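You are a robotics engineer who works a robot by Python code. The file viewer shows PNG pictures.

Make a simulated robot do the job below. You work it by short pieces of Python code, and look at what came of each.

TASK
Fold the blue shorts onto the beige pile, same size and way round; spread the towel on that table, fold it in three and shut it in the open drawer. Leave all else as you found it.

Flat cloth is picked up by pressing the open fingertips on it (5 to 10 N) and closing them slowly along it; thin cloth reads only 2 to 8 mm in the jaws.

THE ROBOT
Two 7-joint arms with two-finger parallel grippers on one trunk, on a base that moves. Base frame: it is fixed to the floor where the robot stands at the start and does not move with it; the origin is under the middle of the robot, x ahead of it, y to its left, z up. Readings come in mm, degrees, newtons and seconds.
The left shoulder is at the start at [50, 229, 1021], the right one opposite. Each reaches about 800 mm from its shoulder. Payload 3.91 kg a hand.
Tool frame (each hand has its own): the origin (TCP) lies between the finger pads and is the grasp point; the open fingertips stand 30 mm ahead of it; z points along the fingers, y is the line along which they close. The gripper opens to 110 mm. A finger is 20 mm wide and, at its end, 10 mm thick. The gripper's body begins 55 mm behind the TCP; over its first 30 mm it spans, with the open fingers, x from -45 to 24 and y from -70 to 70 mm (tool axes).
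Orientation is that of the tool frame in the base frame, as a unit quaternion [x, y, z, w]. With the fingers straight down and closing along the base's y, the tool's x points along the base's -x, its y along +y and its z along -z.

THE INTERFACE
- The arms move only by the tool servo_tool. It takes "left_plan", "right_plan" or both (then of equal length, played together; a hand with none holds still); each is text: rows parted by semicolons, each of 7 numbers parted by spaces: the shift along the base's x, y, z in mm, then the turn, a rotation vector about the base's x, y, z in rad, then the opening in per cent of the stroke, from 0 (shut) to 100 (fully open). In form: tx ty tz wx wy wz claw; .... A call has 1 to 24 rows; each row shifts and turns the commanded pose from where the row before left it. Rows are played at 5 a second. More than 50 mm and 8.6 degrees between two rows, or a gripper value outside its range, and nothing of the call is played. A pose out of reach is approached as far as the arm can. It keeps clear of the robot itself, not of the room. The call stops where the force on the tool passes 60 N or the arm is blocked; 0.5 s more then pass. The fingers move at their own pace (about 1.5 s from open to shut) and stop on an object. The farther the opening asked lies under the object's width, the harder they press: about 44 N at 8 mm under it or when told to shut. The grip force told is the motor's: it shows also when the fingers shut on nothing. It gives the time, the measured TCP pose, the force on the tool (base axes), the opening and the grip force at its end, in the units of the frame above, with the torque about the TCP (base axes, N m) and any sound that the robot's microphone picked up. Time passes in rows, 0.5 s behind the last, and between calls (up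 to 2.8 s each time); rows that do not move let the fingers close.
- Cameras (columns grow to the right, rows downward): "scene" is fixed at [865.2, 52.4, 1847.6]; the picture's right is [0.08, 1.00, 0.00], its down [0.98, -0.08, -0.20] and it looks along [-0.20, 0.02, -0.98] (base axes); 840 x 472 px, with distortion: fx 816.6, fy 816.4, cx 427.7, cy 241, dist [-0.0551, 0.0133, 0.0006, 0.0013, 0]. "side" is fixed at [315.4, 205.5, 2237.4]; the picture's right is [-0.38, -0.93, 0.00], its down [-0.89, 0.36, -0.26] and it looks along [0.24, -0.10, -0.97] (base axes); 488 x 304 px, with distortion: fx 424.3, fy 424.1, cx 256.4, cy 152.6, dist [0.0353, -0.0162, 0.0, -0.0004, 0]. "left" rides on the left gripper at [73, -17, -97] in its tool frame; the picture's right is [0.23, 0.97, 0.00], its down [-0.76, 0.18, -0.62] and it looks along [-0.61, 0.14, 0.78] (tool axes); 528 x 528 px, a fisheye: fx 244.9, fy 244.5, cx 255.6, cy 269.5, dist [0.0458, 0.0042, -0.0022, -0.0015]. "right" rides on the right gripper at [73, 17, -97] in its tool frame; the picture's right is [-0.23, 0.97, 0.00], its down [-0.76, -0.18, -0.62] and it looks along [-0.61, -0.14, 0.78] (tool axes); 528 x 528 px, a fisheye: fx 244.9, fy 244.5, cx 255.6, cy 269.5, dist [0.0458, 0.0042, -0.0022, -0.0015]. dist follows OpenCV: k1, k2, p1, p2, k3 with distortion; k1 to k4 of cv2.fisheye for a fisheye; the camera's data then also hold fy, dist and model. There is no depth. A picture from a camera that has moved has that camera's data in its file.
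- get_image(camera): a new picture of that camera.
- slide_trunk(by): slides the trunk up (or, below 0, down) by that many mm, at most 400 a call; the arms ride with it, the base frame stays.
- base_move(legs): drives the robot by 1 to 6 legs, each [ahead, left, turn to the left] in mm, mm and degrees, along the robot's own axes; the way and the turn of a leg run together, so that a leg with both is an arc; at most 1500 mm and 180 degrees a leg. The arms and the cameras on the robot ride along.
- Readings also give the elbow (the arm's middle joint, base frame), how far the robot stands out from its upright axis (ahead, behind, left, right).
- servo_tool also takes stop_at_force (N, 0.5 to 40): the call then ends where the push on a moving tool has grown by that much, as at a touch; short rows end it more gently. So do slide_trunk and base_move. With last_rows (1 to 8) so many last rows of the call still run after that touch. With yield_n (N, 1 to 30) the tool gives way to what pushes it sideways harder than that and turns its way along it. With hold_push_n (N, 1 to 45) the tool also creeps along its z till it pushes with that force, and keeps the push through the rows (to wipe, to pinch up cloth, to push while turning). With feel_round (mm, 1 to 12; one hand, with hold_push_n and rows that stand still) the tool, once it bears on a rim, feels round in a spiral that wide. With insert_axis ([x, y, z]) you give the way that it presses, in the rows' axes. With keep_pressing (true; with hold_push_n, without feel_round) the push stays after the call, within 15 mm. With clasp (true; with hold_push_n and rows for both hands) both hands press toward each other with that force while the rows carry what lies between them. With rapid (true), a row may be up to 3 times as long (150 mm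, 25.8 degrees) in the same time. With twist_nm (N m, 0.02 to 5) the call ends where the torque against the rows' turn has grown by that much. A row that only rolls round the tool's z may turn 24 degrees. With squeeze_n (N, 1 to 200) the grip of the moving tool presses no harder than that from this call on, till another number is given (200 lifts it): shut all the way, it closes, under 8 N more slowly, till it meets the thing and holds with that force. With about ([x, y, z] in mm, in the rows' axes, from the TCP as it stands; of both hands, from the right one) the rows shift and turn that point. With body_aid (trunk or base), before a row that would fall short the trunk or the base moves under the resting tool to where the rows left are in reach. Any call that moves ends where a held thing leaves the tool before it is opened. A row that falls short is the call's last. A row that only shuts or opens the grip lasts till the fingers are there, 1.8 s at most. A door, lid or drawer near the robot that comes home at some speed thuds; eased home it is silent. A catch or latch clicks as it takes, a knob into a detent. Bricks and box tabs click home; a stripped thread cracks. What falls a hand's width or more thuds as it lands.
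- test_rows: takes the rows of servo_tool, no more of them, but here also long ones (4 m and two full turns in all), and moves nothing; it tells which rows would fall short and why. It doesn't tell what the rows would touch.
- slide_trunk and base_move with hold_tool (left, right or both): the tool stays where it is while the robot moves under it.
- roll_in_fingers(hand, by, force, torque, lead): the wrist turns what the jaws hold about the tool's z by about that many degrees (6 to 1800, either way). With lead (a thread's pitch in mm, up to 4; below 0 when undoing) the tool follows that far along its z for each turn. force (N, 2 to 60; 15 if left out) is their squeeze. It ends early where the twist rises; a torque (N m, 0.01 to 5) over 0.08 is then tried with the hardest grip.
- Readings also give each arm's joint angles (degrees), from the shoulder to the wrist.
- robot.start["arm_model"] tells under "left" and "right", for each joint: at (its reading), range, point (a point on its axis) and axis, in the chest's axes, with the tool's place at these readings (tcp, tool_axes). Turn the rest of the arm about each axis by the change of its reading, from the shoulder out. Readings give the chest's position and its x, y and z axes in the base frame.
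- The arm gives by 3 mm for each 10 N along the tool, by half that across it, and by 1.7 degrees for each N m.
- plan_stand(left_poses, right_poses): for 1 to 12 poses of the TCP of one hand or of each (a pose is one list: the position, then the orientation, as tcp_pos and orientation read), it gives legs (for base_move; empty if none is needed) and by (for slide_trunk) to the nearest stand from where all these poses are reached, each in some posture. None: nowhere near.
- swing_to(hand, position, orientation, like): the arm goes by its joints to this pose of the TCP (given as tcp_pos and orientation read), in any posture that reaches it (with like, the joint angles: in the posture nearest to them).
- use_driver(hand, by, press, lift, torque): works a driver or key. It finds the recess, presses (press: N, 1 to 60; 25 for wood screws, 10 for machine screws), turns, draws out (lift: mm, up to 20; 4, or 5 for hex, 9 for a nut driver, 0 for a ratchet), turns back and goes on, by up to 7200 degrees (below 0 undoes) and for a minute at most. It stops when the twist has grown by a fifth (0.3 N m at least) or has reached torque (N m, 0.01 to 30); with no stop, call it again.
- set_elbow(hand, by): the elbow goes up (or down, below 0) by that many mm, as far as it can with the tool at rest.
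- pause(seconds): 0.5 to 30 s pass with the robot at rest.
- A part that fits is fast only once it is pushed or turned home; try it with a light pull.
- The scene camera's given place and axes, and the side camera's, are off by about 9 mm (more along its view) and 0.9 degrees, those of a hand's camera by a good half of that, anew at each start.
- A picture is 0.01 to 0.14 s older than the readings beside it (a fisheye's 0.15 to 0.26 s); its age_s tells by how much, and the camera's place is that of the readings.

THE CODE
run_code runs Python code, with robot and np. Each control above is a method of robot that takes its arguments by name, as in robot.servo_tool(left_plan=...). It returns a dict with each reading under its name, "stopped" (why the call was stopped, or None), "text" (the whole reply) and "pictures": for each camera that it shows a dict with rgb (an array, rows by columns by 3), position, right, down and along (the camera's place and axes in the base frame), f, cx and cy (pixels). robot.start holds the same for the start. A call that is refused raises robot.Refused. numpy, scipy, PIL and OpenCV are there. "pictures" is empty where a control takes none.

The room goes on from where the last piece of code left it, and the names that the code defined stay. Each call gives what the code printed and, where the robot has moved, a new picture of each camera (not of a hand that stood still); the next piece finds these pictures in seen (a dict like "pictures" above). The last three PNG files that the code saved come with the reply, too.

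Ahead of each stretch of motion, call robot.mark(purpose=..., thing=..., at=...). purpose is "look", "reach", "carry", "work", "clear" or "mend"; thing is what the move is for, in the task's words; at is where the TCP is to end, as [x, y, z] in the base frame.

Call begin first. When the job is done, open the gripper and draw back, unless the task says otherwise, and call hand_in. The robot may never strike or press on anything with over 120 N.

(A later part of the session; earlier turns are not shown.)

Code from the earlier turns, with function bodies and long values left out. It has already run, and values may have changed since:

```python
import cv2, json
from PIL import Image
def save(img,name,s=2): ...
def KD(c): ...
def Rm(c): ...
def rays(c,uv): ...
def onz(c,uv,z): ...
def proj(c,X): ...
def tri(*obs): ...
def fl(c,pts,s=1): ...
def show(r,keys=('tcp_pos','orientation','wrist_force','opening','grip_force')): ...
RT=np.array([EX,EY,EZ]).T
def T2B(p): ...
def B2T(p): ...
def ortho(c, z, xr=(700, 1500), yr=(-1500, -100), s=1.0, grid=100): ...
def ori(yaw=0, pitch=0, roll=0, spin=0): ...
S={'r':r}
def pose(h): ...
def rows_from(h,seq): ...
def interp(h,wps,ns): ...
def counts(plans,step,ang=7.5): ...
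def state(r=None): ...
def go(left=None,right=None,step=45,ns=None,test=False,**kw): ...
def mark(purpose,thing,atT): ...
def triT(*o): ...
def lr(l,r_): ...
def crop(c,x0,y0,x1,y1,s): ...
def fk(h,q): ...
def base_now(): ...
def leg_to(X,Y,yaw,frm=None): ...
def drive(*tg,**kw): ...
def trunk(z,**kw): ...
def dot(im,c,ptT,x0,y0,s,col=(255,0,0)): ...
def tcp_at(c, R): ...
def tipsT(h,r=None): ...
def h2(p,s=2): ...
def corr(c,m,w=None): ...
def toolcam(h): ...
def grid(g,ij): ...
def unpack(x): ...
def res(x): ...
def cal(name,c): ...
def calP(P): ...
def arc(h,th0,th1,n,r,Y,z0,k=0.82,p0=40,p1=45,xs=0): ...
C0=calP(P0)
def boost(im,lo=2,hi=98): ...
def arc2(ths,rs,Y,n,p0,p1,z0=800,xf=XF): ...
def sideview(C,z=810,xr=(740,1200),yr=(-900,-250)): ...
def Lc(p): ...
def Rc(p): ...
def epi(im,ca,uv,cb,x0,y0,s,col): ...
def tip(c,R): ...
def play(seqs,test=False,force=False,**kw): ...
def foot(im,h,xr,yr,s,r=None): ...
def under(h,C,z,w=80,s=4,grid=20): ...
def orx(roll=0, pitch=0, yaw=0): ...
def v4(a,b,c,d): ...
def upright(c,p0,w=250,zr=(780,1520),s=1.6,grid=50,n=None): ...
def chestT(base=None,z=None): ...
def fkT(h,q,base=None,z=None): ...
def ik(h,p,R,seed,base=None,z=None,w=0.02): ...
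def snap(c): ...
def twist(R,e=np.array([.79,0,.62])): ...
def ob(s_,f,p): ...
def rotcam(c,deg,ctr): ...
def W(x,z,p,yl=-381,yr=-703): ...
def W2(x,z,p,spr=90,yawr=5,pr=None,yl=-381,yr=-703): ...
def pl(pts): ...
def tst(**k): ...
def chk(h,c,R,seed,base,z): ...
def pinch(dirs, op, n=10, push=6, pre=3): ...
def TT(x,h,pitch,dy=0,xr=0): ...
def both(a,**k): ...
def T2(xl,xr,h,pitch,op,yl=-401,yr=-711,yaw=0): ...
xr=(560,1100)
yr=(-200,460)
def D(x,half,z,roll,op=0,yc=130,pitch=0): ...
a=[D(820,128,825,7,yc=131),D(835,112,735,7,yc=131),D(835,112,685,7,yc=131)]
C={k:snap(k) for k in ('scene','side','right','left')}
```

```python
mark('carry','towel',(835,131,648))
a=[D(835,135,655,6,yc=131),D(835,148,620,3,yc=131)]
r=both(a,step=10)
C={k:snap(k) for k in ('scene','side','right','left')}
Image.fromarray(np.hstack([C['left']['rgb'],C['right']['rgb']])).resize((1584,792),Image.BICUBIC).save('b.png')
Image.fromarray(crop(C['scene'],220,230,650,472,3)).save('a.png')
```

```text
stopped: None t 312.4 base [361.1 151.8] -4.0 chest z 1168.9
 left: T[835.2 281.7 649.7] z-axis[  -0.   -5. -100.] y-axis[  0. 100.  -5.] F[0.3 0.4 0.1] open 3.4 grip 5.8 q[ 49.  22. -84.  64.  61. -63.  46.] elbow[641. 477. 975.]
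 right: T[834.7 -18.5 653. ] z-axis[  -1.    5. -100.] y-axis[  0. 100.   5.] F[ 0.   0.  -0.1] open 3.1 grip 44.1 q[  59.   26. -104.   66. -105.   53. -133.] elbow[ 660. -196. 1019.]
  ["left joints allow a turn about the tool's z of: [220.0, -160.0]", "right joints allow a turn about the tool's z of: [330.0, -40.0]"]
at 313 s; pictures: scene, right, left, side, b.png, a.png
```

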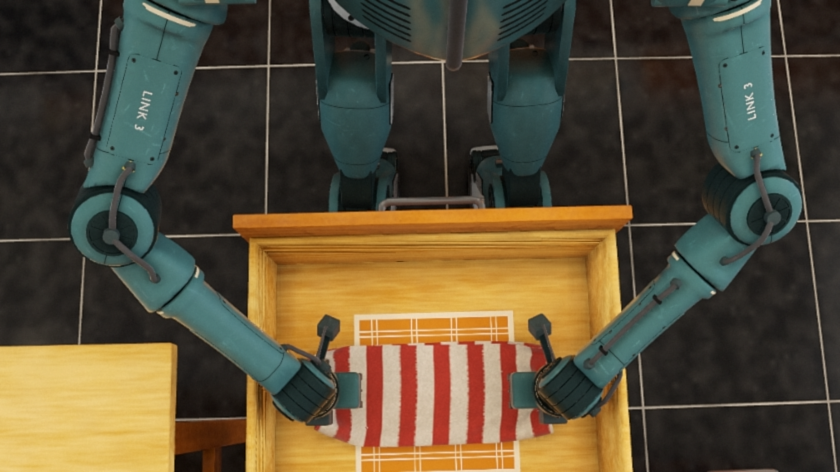

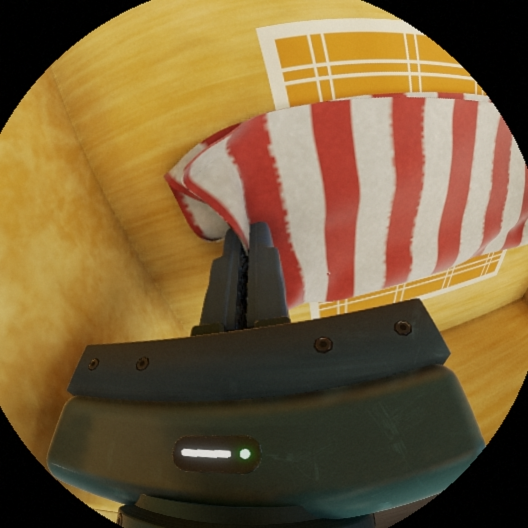

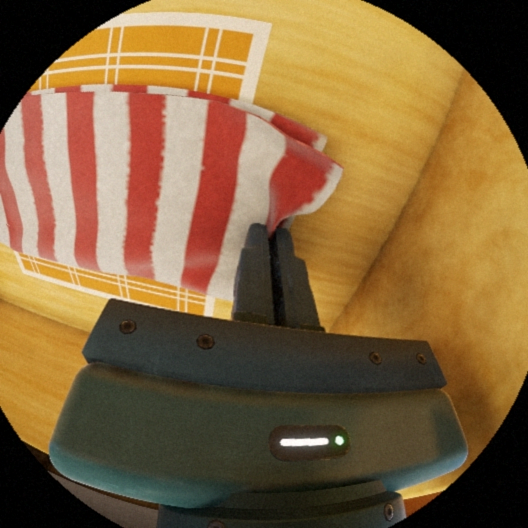

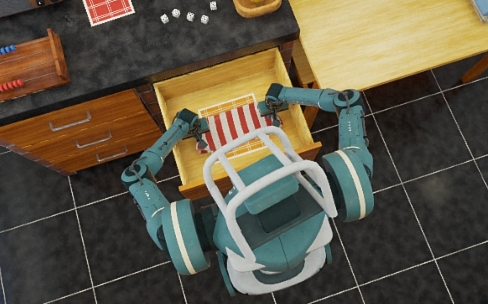

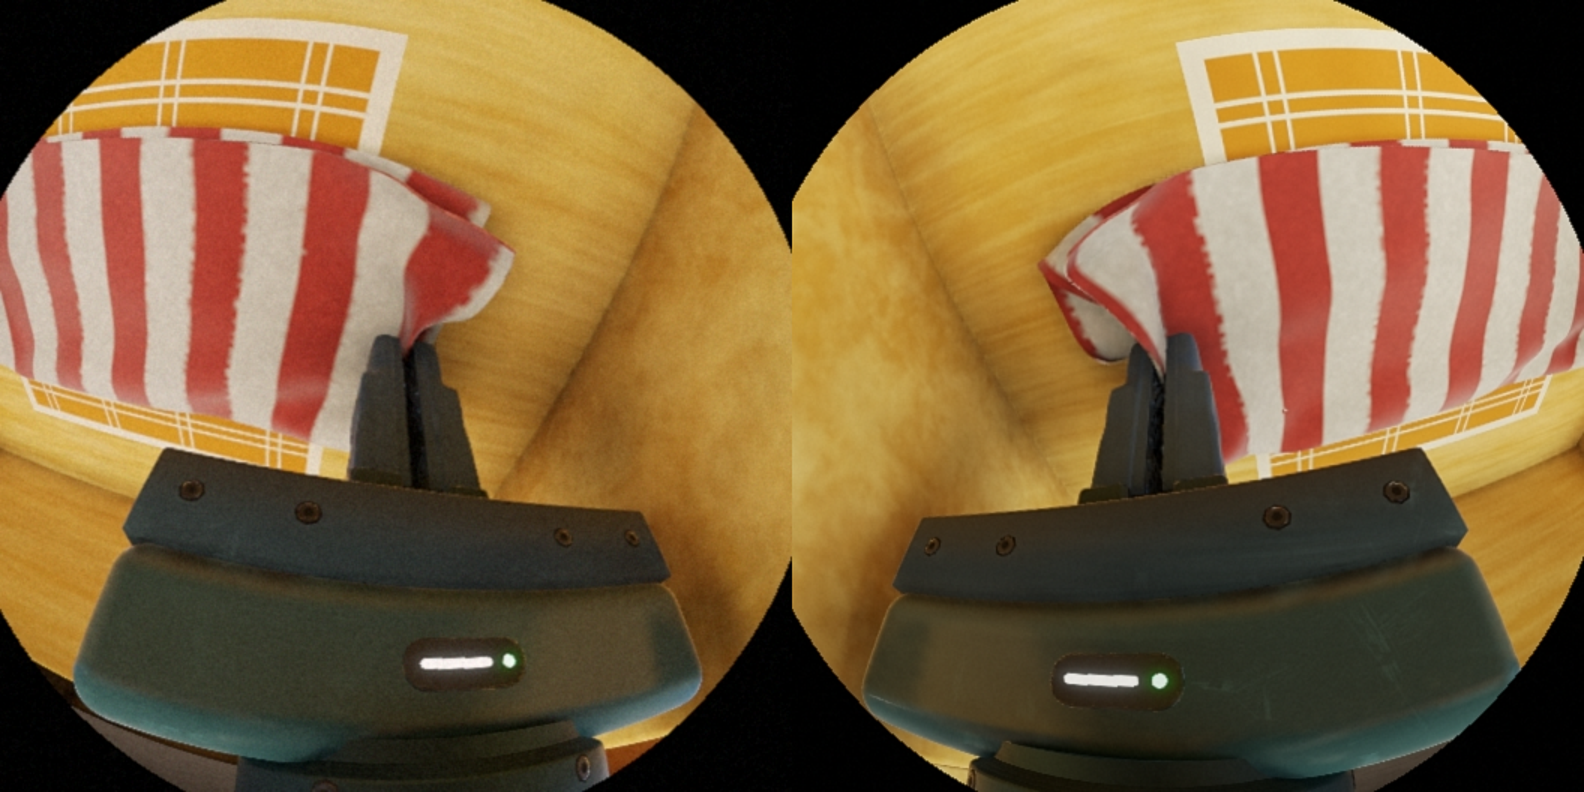

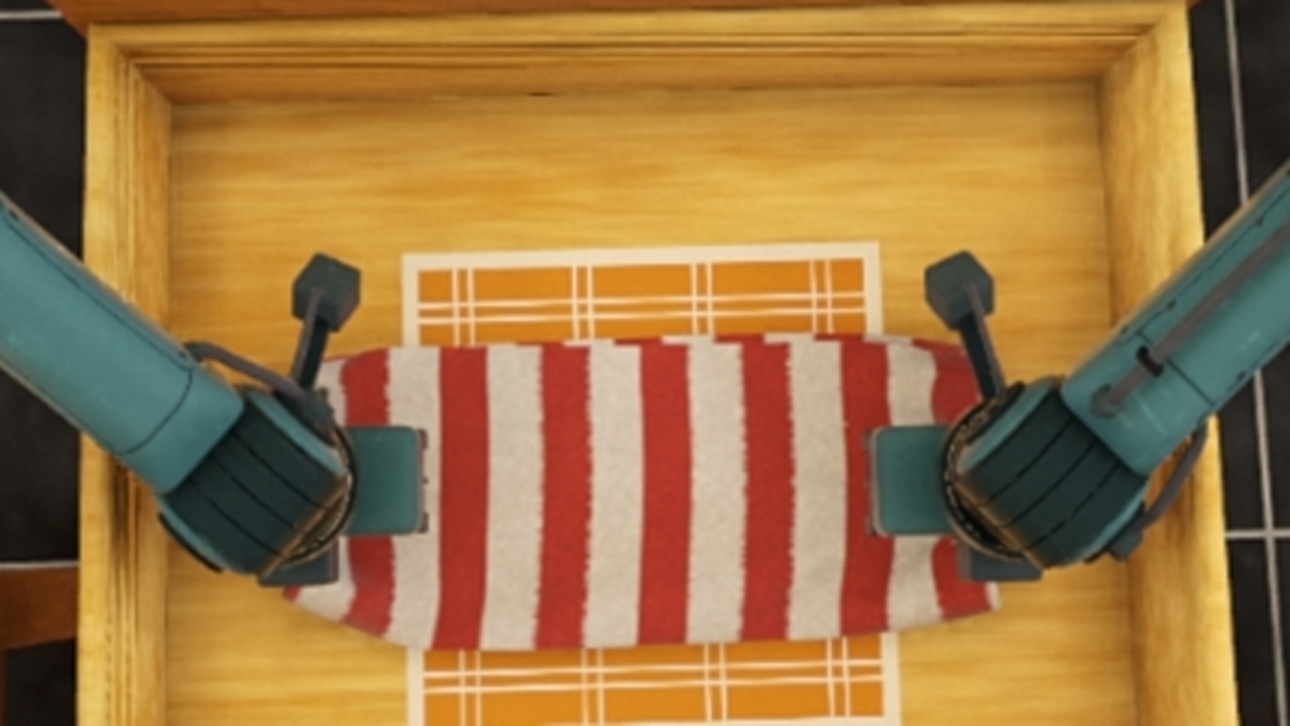

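```python
mark('clear','towel',(760,131,920))
a=[D(835,156,619,0,18,yc=131),D(835,158,619,-1,18,yc=131),D(835,173,620,-6,18,yc=131),D(835,173,660,-6,18,yc=131),D(825,165,780,-3,18,yc=131),D(770,190,880,0,18,yc=131,pitch=8)]
print(tst(left=[x[0] for x in a],right=[x[1] for x in a],ns=[2,1,3,2,3,3]))
r=both(a,ns=[2,1,3,2,3,3])
C={k:snap(k) for k in ('scene','side','right','left')}
Image.fromarray(np.hstack([C['left']['rgb'],C['right']['rgb']])).resize((1584,792),Image.BICUBIC).save('b.png')
xr=(700,1000);yr=(-120,380)
Image.fromarray(np.vstack([np.hstack([ortho(C['left'],610,xr=xr,yr=yr,s=1.6,grid=50),ortho(C['right'],613,xr=xr,yr=yr,s=1.6,grid=50)]),np.hstack([ortho(C['scene'],610,xr=xr,yr=yr,s=1.6,grid=50),ortho(C['side'],610,xr=xr,yr=yr,s=1.6,grid=50)])])).save('a.png')
```

```text
every row is in reach
stopped: None t 317.2 base [361.1 151.8] -4.0 chest z 1168.8
 left: T[766.3 320.9 910.4] z-axis[ 14.   0. -99.] y-axis[ -1. 100.   0.] F[0.4 0.7 0.3] open 20.3 grip 0.0 q[ 66.  48. -76. 121.  66. -92.  71.] elbow[ 624.  597. 1081.]
 right: T[765.7 -59.6 914.3] z-axis[ 14.  -0. -99.] y-axis[  0. 100.  -0.] F[-0.2 -0.3  0.2] open 20.0 grip 0.0 q[  87.   56. -100.  122. -106.   77. -112.] elbow[ 605. -324. 1155.]
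  ["left joints allow a turn about the tool's z of: [250.0, -110.0]", "right joints allow a turn about the tool's z of: [290.0, -60.0]"]
at 317 s; pictures: scene, right, left, side, b.png, a.png
```

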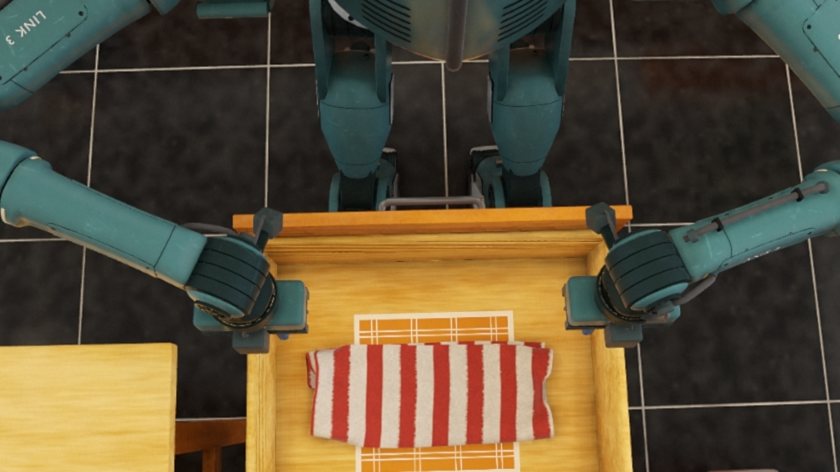

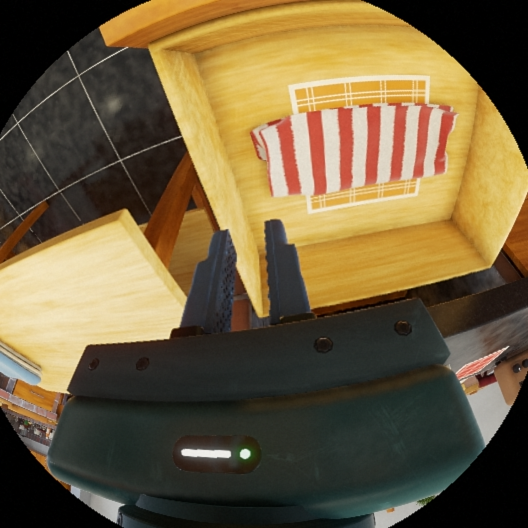

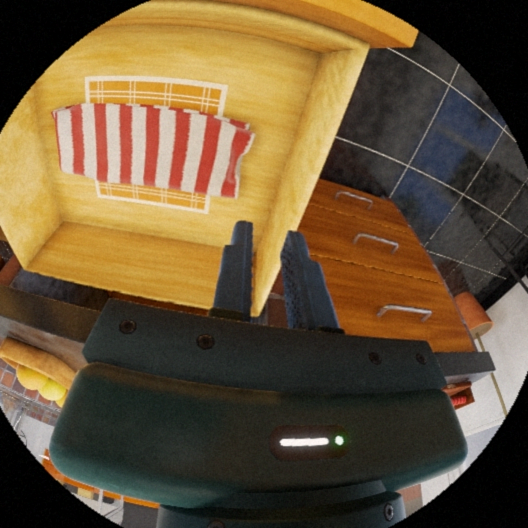

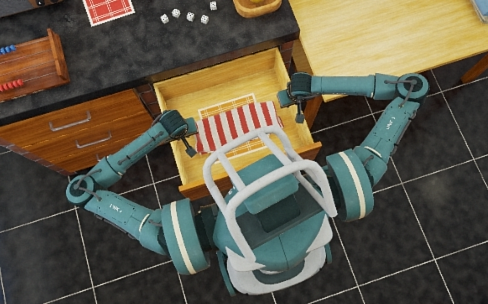

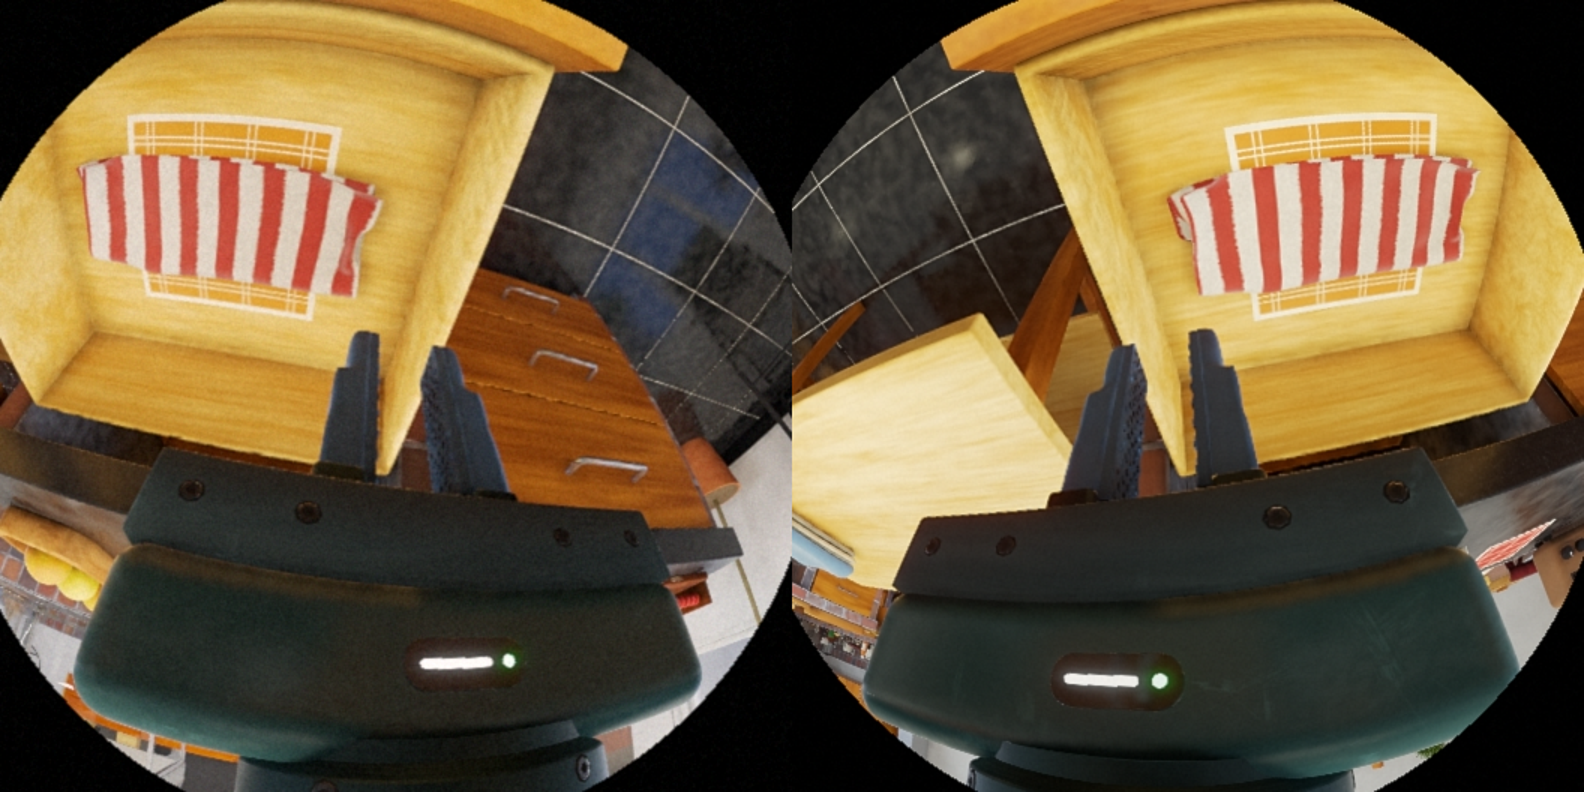

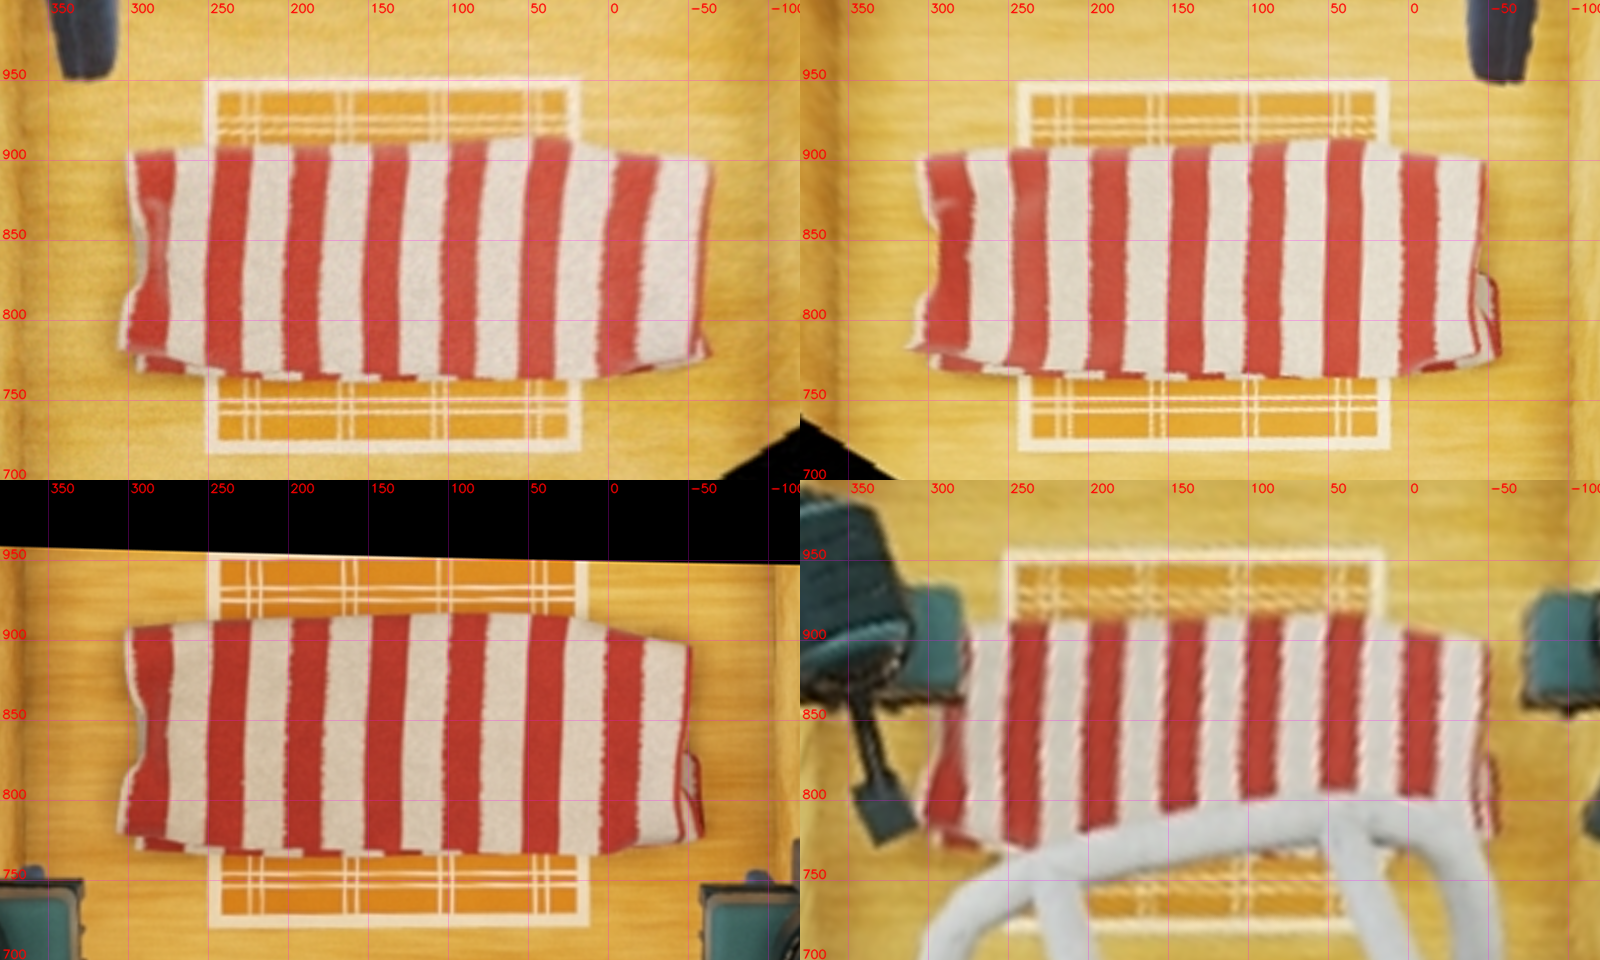

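```python
ims=[snap('scene')['rgb'].astype(float) for i in range(4)];m=np.mean(ims,0).astype(np.uint8)
Image.fromarray(cv2.resize(m[325:460,295:570],None,fx=5.5,fy=5.5,interpolation=cv2.INTER_LANCZOS4)).save('a.png')
def av(h): return np.mean([snap(h)['rgb'].astype(float) for i in range(4)],0).astype(np.uint8)
ml,mr=av('left'),av('right')
z=lambda im,x0,y0,x1,y1,s:cv2.resize(np.ascontiguousarray(im[y0:y1,x0:x1]),None,fx=s,fy=s,interpolation=cv2.INTER_LANCZOS4)
Image.fromarray(np.vstack([z(ml,45,90,265,210,7),z(mr,245,90,465,210,7)])).save('b.png')
```

```text
at 317 s; pictures: a.png, b.png
```

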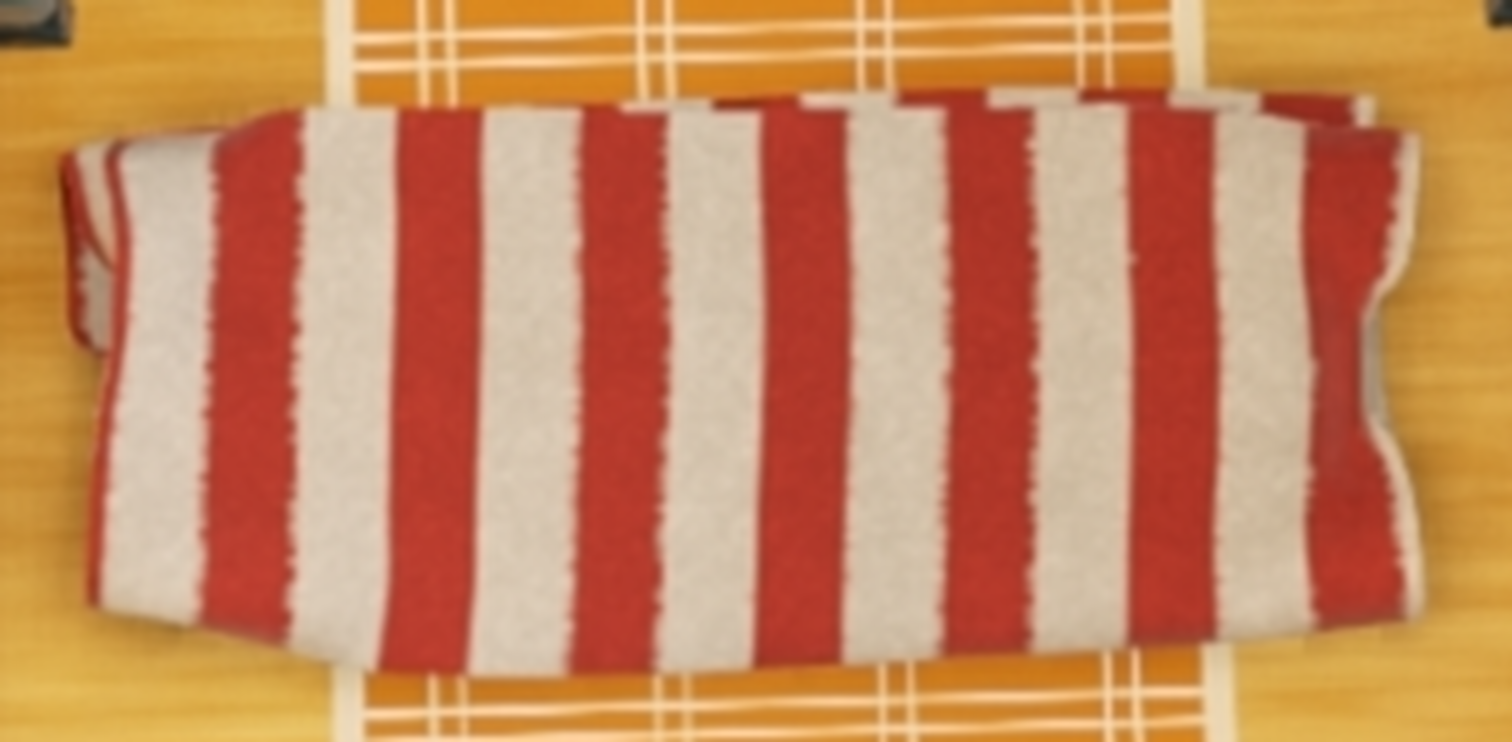

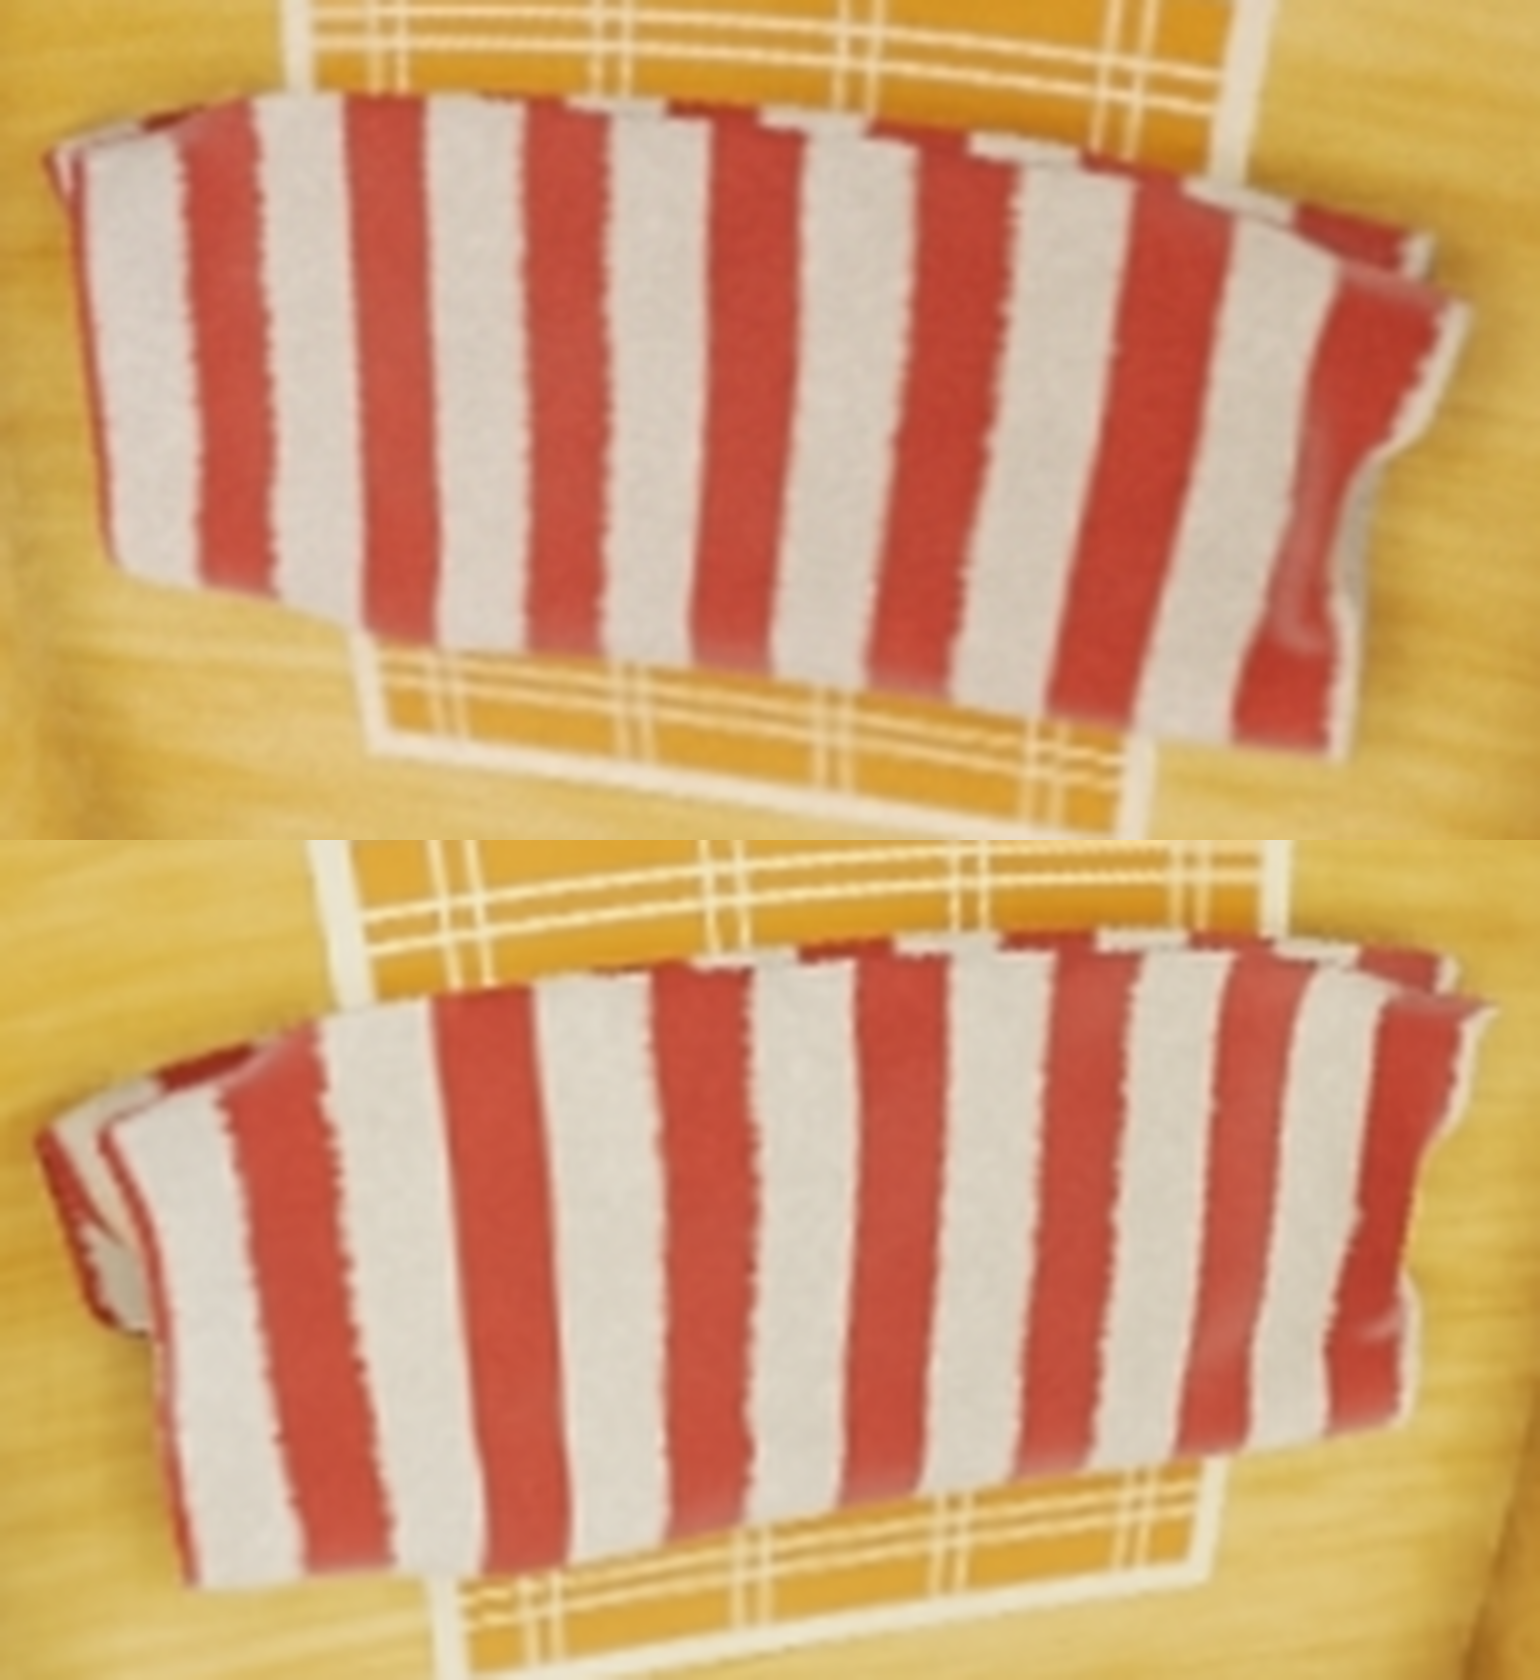

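```python
def PU(x,pitch,roll,y=255,z=788,op=0):
    Q=ori(0,pitch,roll,0);M=RT.T@Q.as_matrix()
    return (np.array([x,y,z])-M@np.array([-10,0,30.]),Q,op)
w=[PU(640,2,-14,275,870),PU(600,0,-18,z=850),PU(600,0,-18),PU(625,2,-18),PU(800,25,-12),PU(970,52,-6),PU(1050,58,-5)]
print(tst(left=w,step=45))
seed=S['r']['left_joint angles']
for p_,Q,_ in w:
    seed,e=ik('left',p_,Q,seed);print(np.round(seed),e,np.round(fkT('left',seed)[2][3]),np.round(fkT('left',seed)[2][5]))
Image.fromarray(np.hstack([crop(C0['side'],0,40,330,220,3)])).save('a.png')
Image.fromarray(crop(C['left'],230,150,528,400,4)).save('b.png')
```

```text
left hand would fall short: row 5, 6 (row 5: joint 4 at its end (1 is at the shoulder); short by 18.0 mm and 2.0 degrees; another posture of the arm reaches the last pose; with body_aid the robot look
[ 55.  55. -77. 143.  65. -81.  84.] 0.0 [ 573.  624. 1063.] [ 623.  328. 1083.]
[ 60.  54. -91. 144.  60. -71.  90.] 8.3 [ 582.  621. 1070.] [ 599.  321. 1056.]
[ 52.  54. -97. 138.  48. -65.  88.] 0.0 [ 568.  619. 1045.] [590. 323. 997.]
[ 54.  53. -95. 136.  49. -64.  86.] 0.0 [ 573.  617. 1049.] [608. 323. 997.]
[ 60.  44. -93. 117.  35. -62.  82.] 0.0 [ 616.  581. 1048.] [700. 301. 979.]
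[ 58.  30. -92.  87.   6. -51.  89.] 0.0 [ 646.  519. 1020.] [791. 278. 915.]
[ 59.  21. -91.  65.   1. -40.  90.] 0.0 [ 666.  471. 1016.] [859. 274. 896.]
at 317 s; pictures: scene, side, a.png, b.png
```

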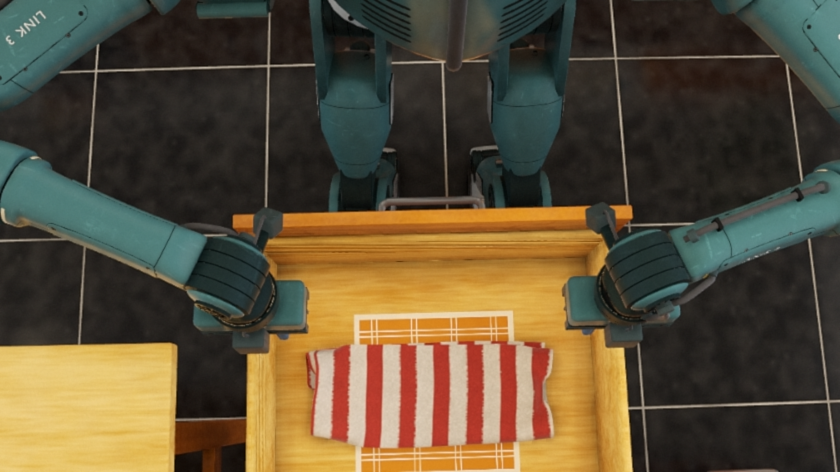

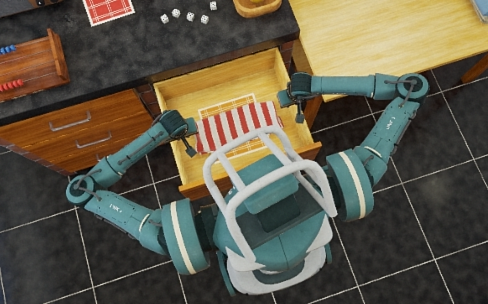

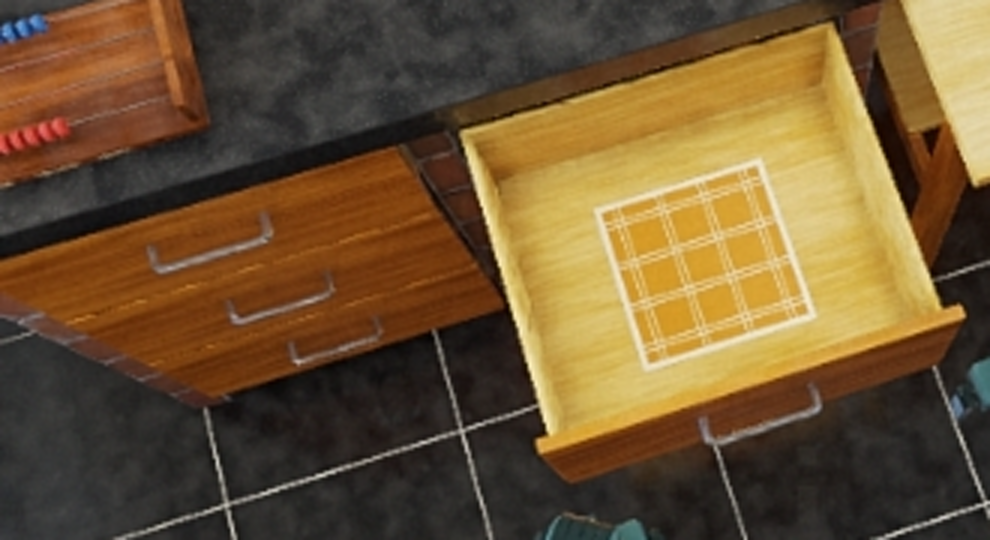

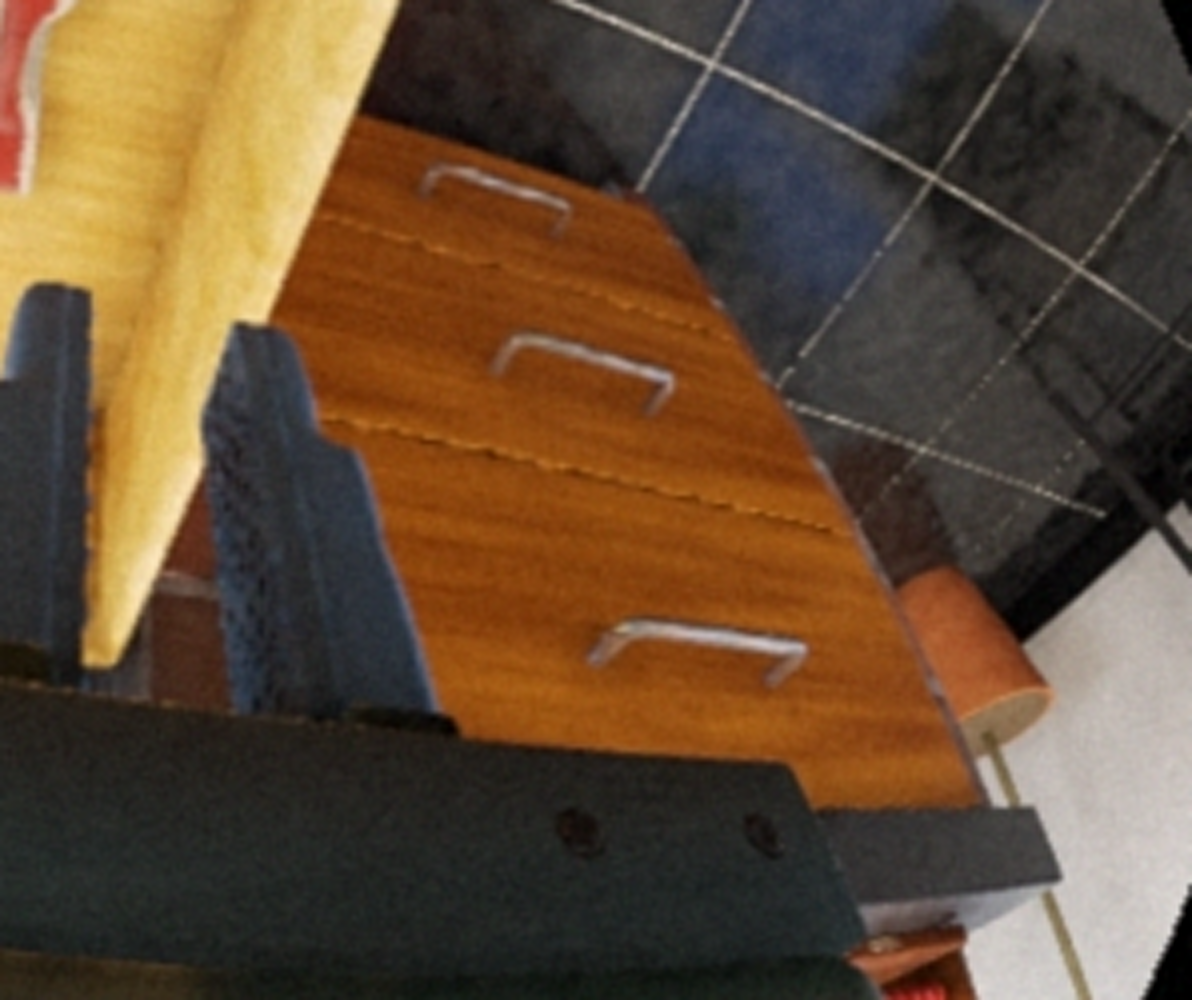

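```python
print(triT((C0['side'],(87.7,111)),(C['left'],(378.8,315))),triT((C0['side'],(50,122.7)),(C['left'],(423,320.5))))
w=[PU(670,-4,-12,280,862),PU(602,-9,-16,z=842),PU(600,-2,-16),PU(625,2,-16),PU(800,25,-12),PU(970,52,-6),PU(1050,58,-5)]
print(tst(left=w,step=45))
xr=(540,700);yr=(-200,460)
Image.fromarray(np.vstack([ortho(C['left'],817,xr=xr,yr=yr,s=2,grid=20),ortho(C['scene'],817,xr=xr,yr=yr,s=2,grid=20),ortho(C0['side'],817,xr=xr,yr=yr,s=2,grid=20)])).save('a.png')
```

```text
(array([1029.1,  642.3,  726.6]), [0.4, 0.4]) (array([1025.9,  782.8,  728.5]), [0.2, 0.2])
every row is in reach
at 317 s; pictures: scene, side, a.png
```

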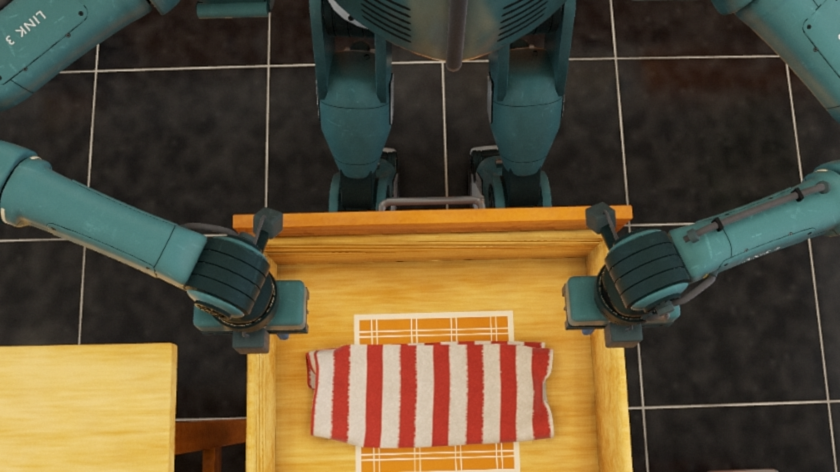

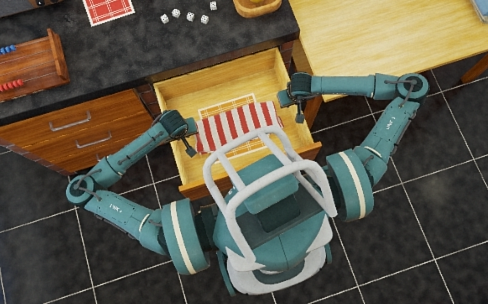

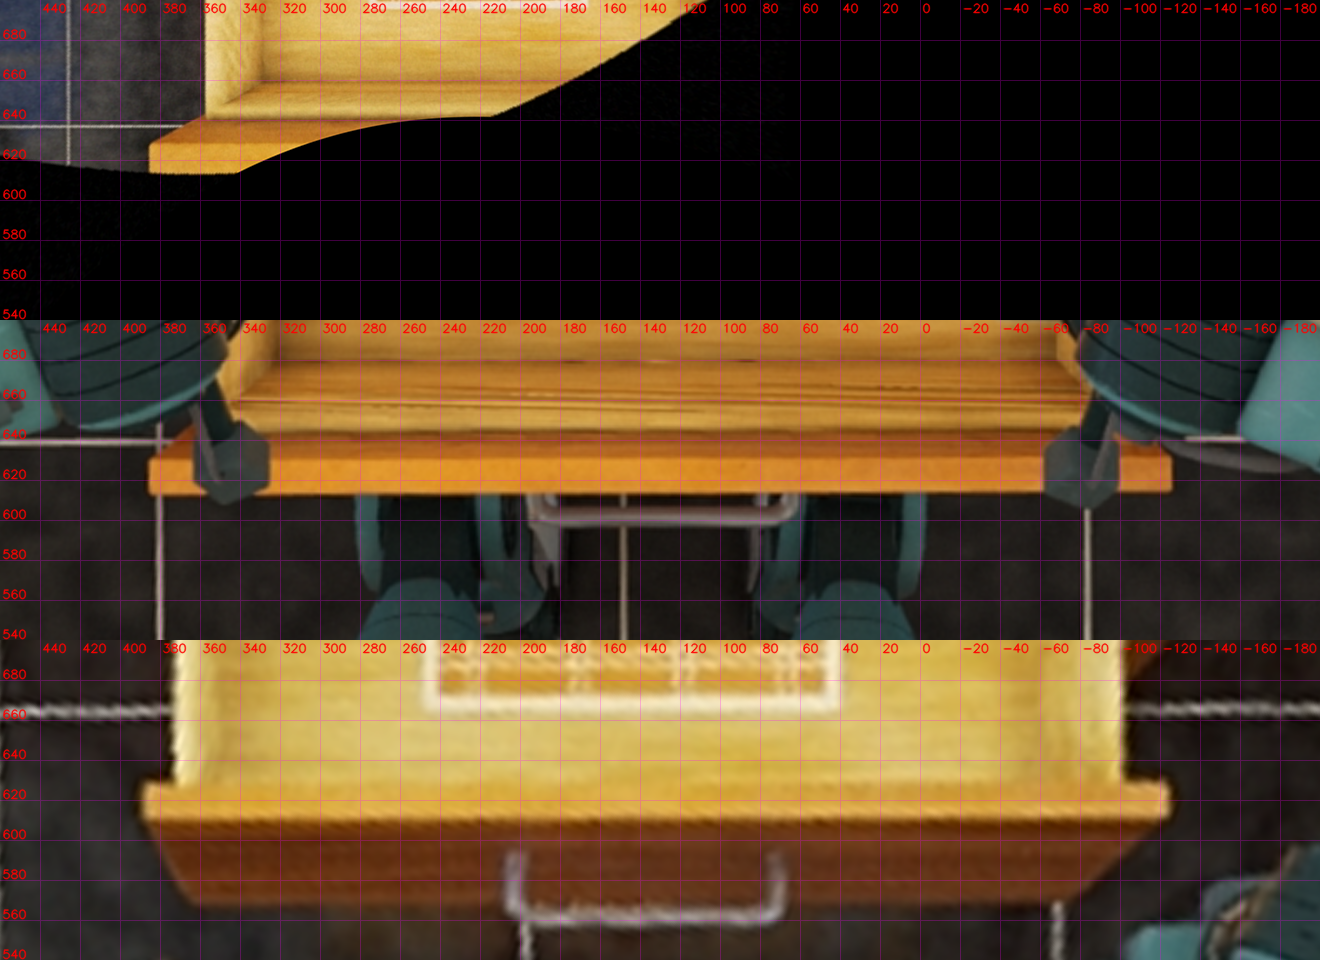

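```python
mark('reach','drawer',(590,263,815))
r=go(left=[PU(670,-4,-12,280,864),PU(600,-9,-16,z=843),PU(598,-3,-16,z=800),PU(604,0,-16,z=785)],ns=[3,3,2,1])
mark('work','drawer',(800,260,812))
r=go(left=[PU(620,2,-16,z=785),PU(645,5,-16,z=785),PU(800,26,-12,z=782)],ns=[3,2,8])
```

```text
stopped: None t 319.4 base [361.1 151.8] -4.0 chest z 1168.6
 left: T[594.8 263.1 813.2] z-axis[  0. -28. -96.] y-axis[  0.  96. -28.] F[0.2 0.8 0.2] open 0.0 grip 33.9 q[ 43.  52. -87. 138.  46. -72.  86.] elbow[ 559.  614. 1019.]
 right: T[765.7 -59.5 914.1] z-axis[ 14.  -0. -99.] y-axis[  0. 100.  -0.] F[-0.5 -0.2  0.3] open 20.0 grip 0.0 q[  87.   56. -100.  122. -106.   77. -112.] elbow[ 604. -323. 1155.]
  ["left joints allow a turn about the tool's z of: [300.0, -140.0]"]
stopped: None t 322.4 base [361.1 151.8] -4.0 chest z 1168.6
 left: T[777.  260.8 804.4] z-axis[ 43. -20. -88.] y-axis[  9.  98. -18.] F[-1.8  1.  -0.8] open 0.0 grip 34.2 q[ 49.  44. -84. 117.  31. -67.  78.] elbow[ 600.  580. 1015.]
 right: T[765.7 -59.6 914. ] z-axis[ 14.  -0. -99.] y-axis[  0. 100.  -0.] F[-0.2 -0.1  0.2] open 20.0 grip 0.0 q[  87.   56. -100.  122. -106.   77. -112.] elbow[ 604. -323. 1155.]
  ["left joints allow a turn about the tool's z of: [300.0, -160.0]"]
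at 322 s; pictures: scene, left, side
```

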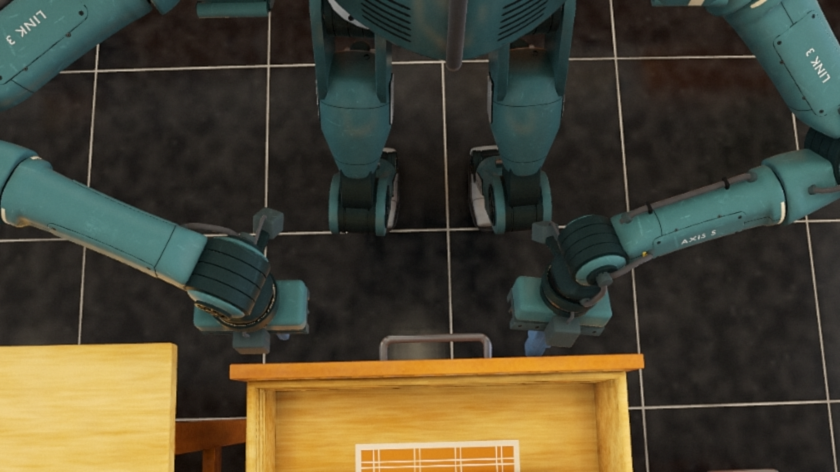

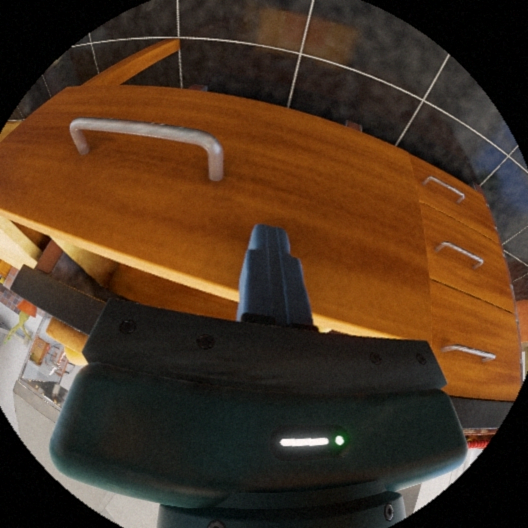

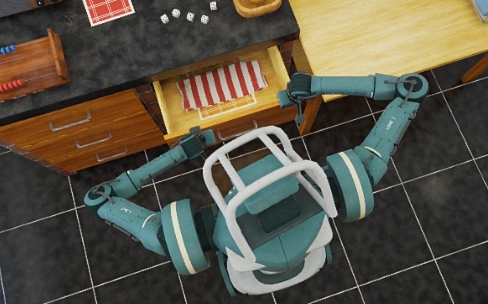

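```python
mark('work','drawer',(1000,258,790))
r=go(left=[PU(820,29,-11,z=782),PU(965,53,-6,z=778),PU(990,56,-5,z=777)],ns=[2,8,3])
r=go(left=[PU(1050,56,-5,z=777)],ns=[14],stop_at_force=14)
print(tipsT('left').round(1))
```

```text
stopped: None t 325.4 base [361.1 151.8] -4.0 chest z 1169.0
 left: T[958.7 257.4 785.1] z-axis[ 83.  -9. -55.] y-axis[  8. 100.  -5.] F[-2.1  0.7 -1. ] open 0.0 grip 34.1 q[ 48.  27. -81.  82.  -4. -49.  84.] elbow[631. 505. 981.]
 right: T[765.7 -59.5 913.9] z-axis[ 14.  -0. -99.] y-axis[  0. 100.  -0.] F[-0.3  0.3  0.1] open 20.0 grip 0.1 q[  87.   56. -100.  122. -106.   77. -112.] elbow[ 604. -323. 1155.]
  ["left joints allow a turn about the tool's z of: [310.0, -150.0]"]
stopped: stopped in row 11 (left hand): the force on the tool changed by as much as was asked; the commanded pose now lies on the row's line, as far along as the tool got t 328.1 base [361.2 151.8] -4.0 chest z 1169.1
 left: T[995.1 257.8 784.5] z-axis[ 83.  -9. -55.] y-axis[  7. 100.  -4.] F[-3.9  1.5  1. ] open 0.0 grip 33.7 q[ 51.  23. -81.  72.  -1. -44.  82.] elbow[647. 485. 987.]
 right: T[765.5 -59.7 914. ] z-axis[ 14.  -0. -99.] y-axis[  0. 100.  -0.] F[-0.2 -0.2 -0.4] open 20.0 grip 0.0 q[  87.   56. -100.  122. -106.   77. -112.] elbow[ 604. -323. 1155.]
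  ["left joints allow a turn about the tool's z of: [310.0, -160.0]", 'heard: thud', "stopped in row 11 (left hand): the force on the tool changed by as much as was asked; the commanded pose now lies on the row's line, as far along as the tool got"]
[[1014.4  255.2  759.6]
 [1013.7  245.3  760. ]
 [1025.5  255.2  776.2]
 [1014.4  255.2  759.6]
 [1015.1  265.2  759.1]
 [1025.5  255.2  776.2]]
at 328 s; pictures: scene, left, side
```

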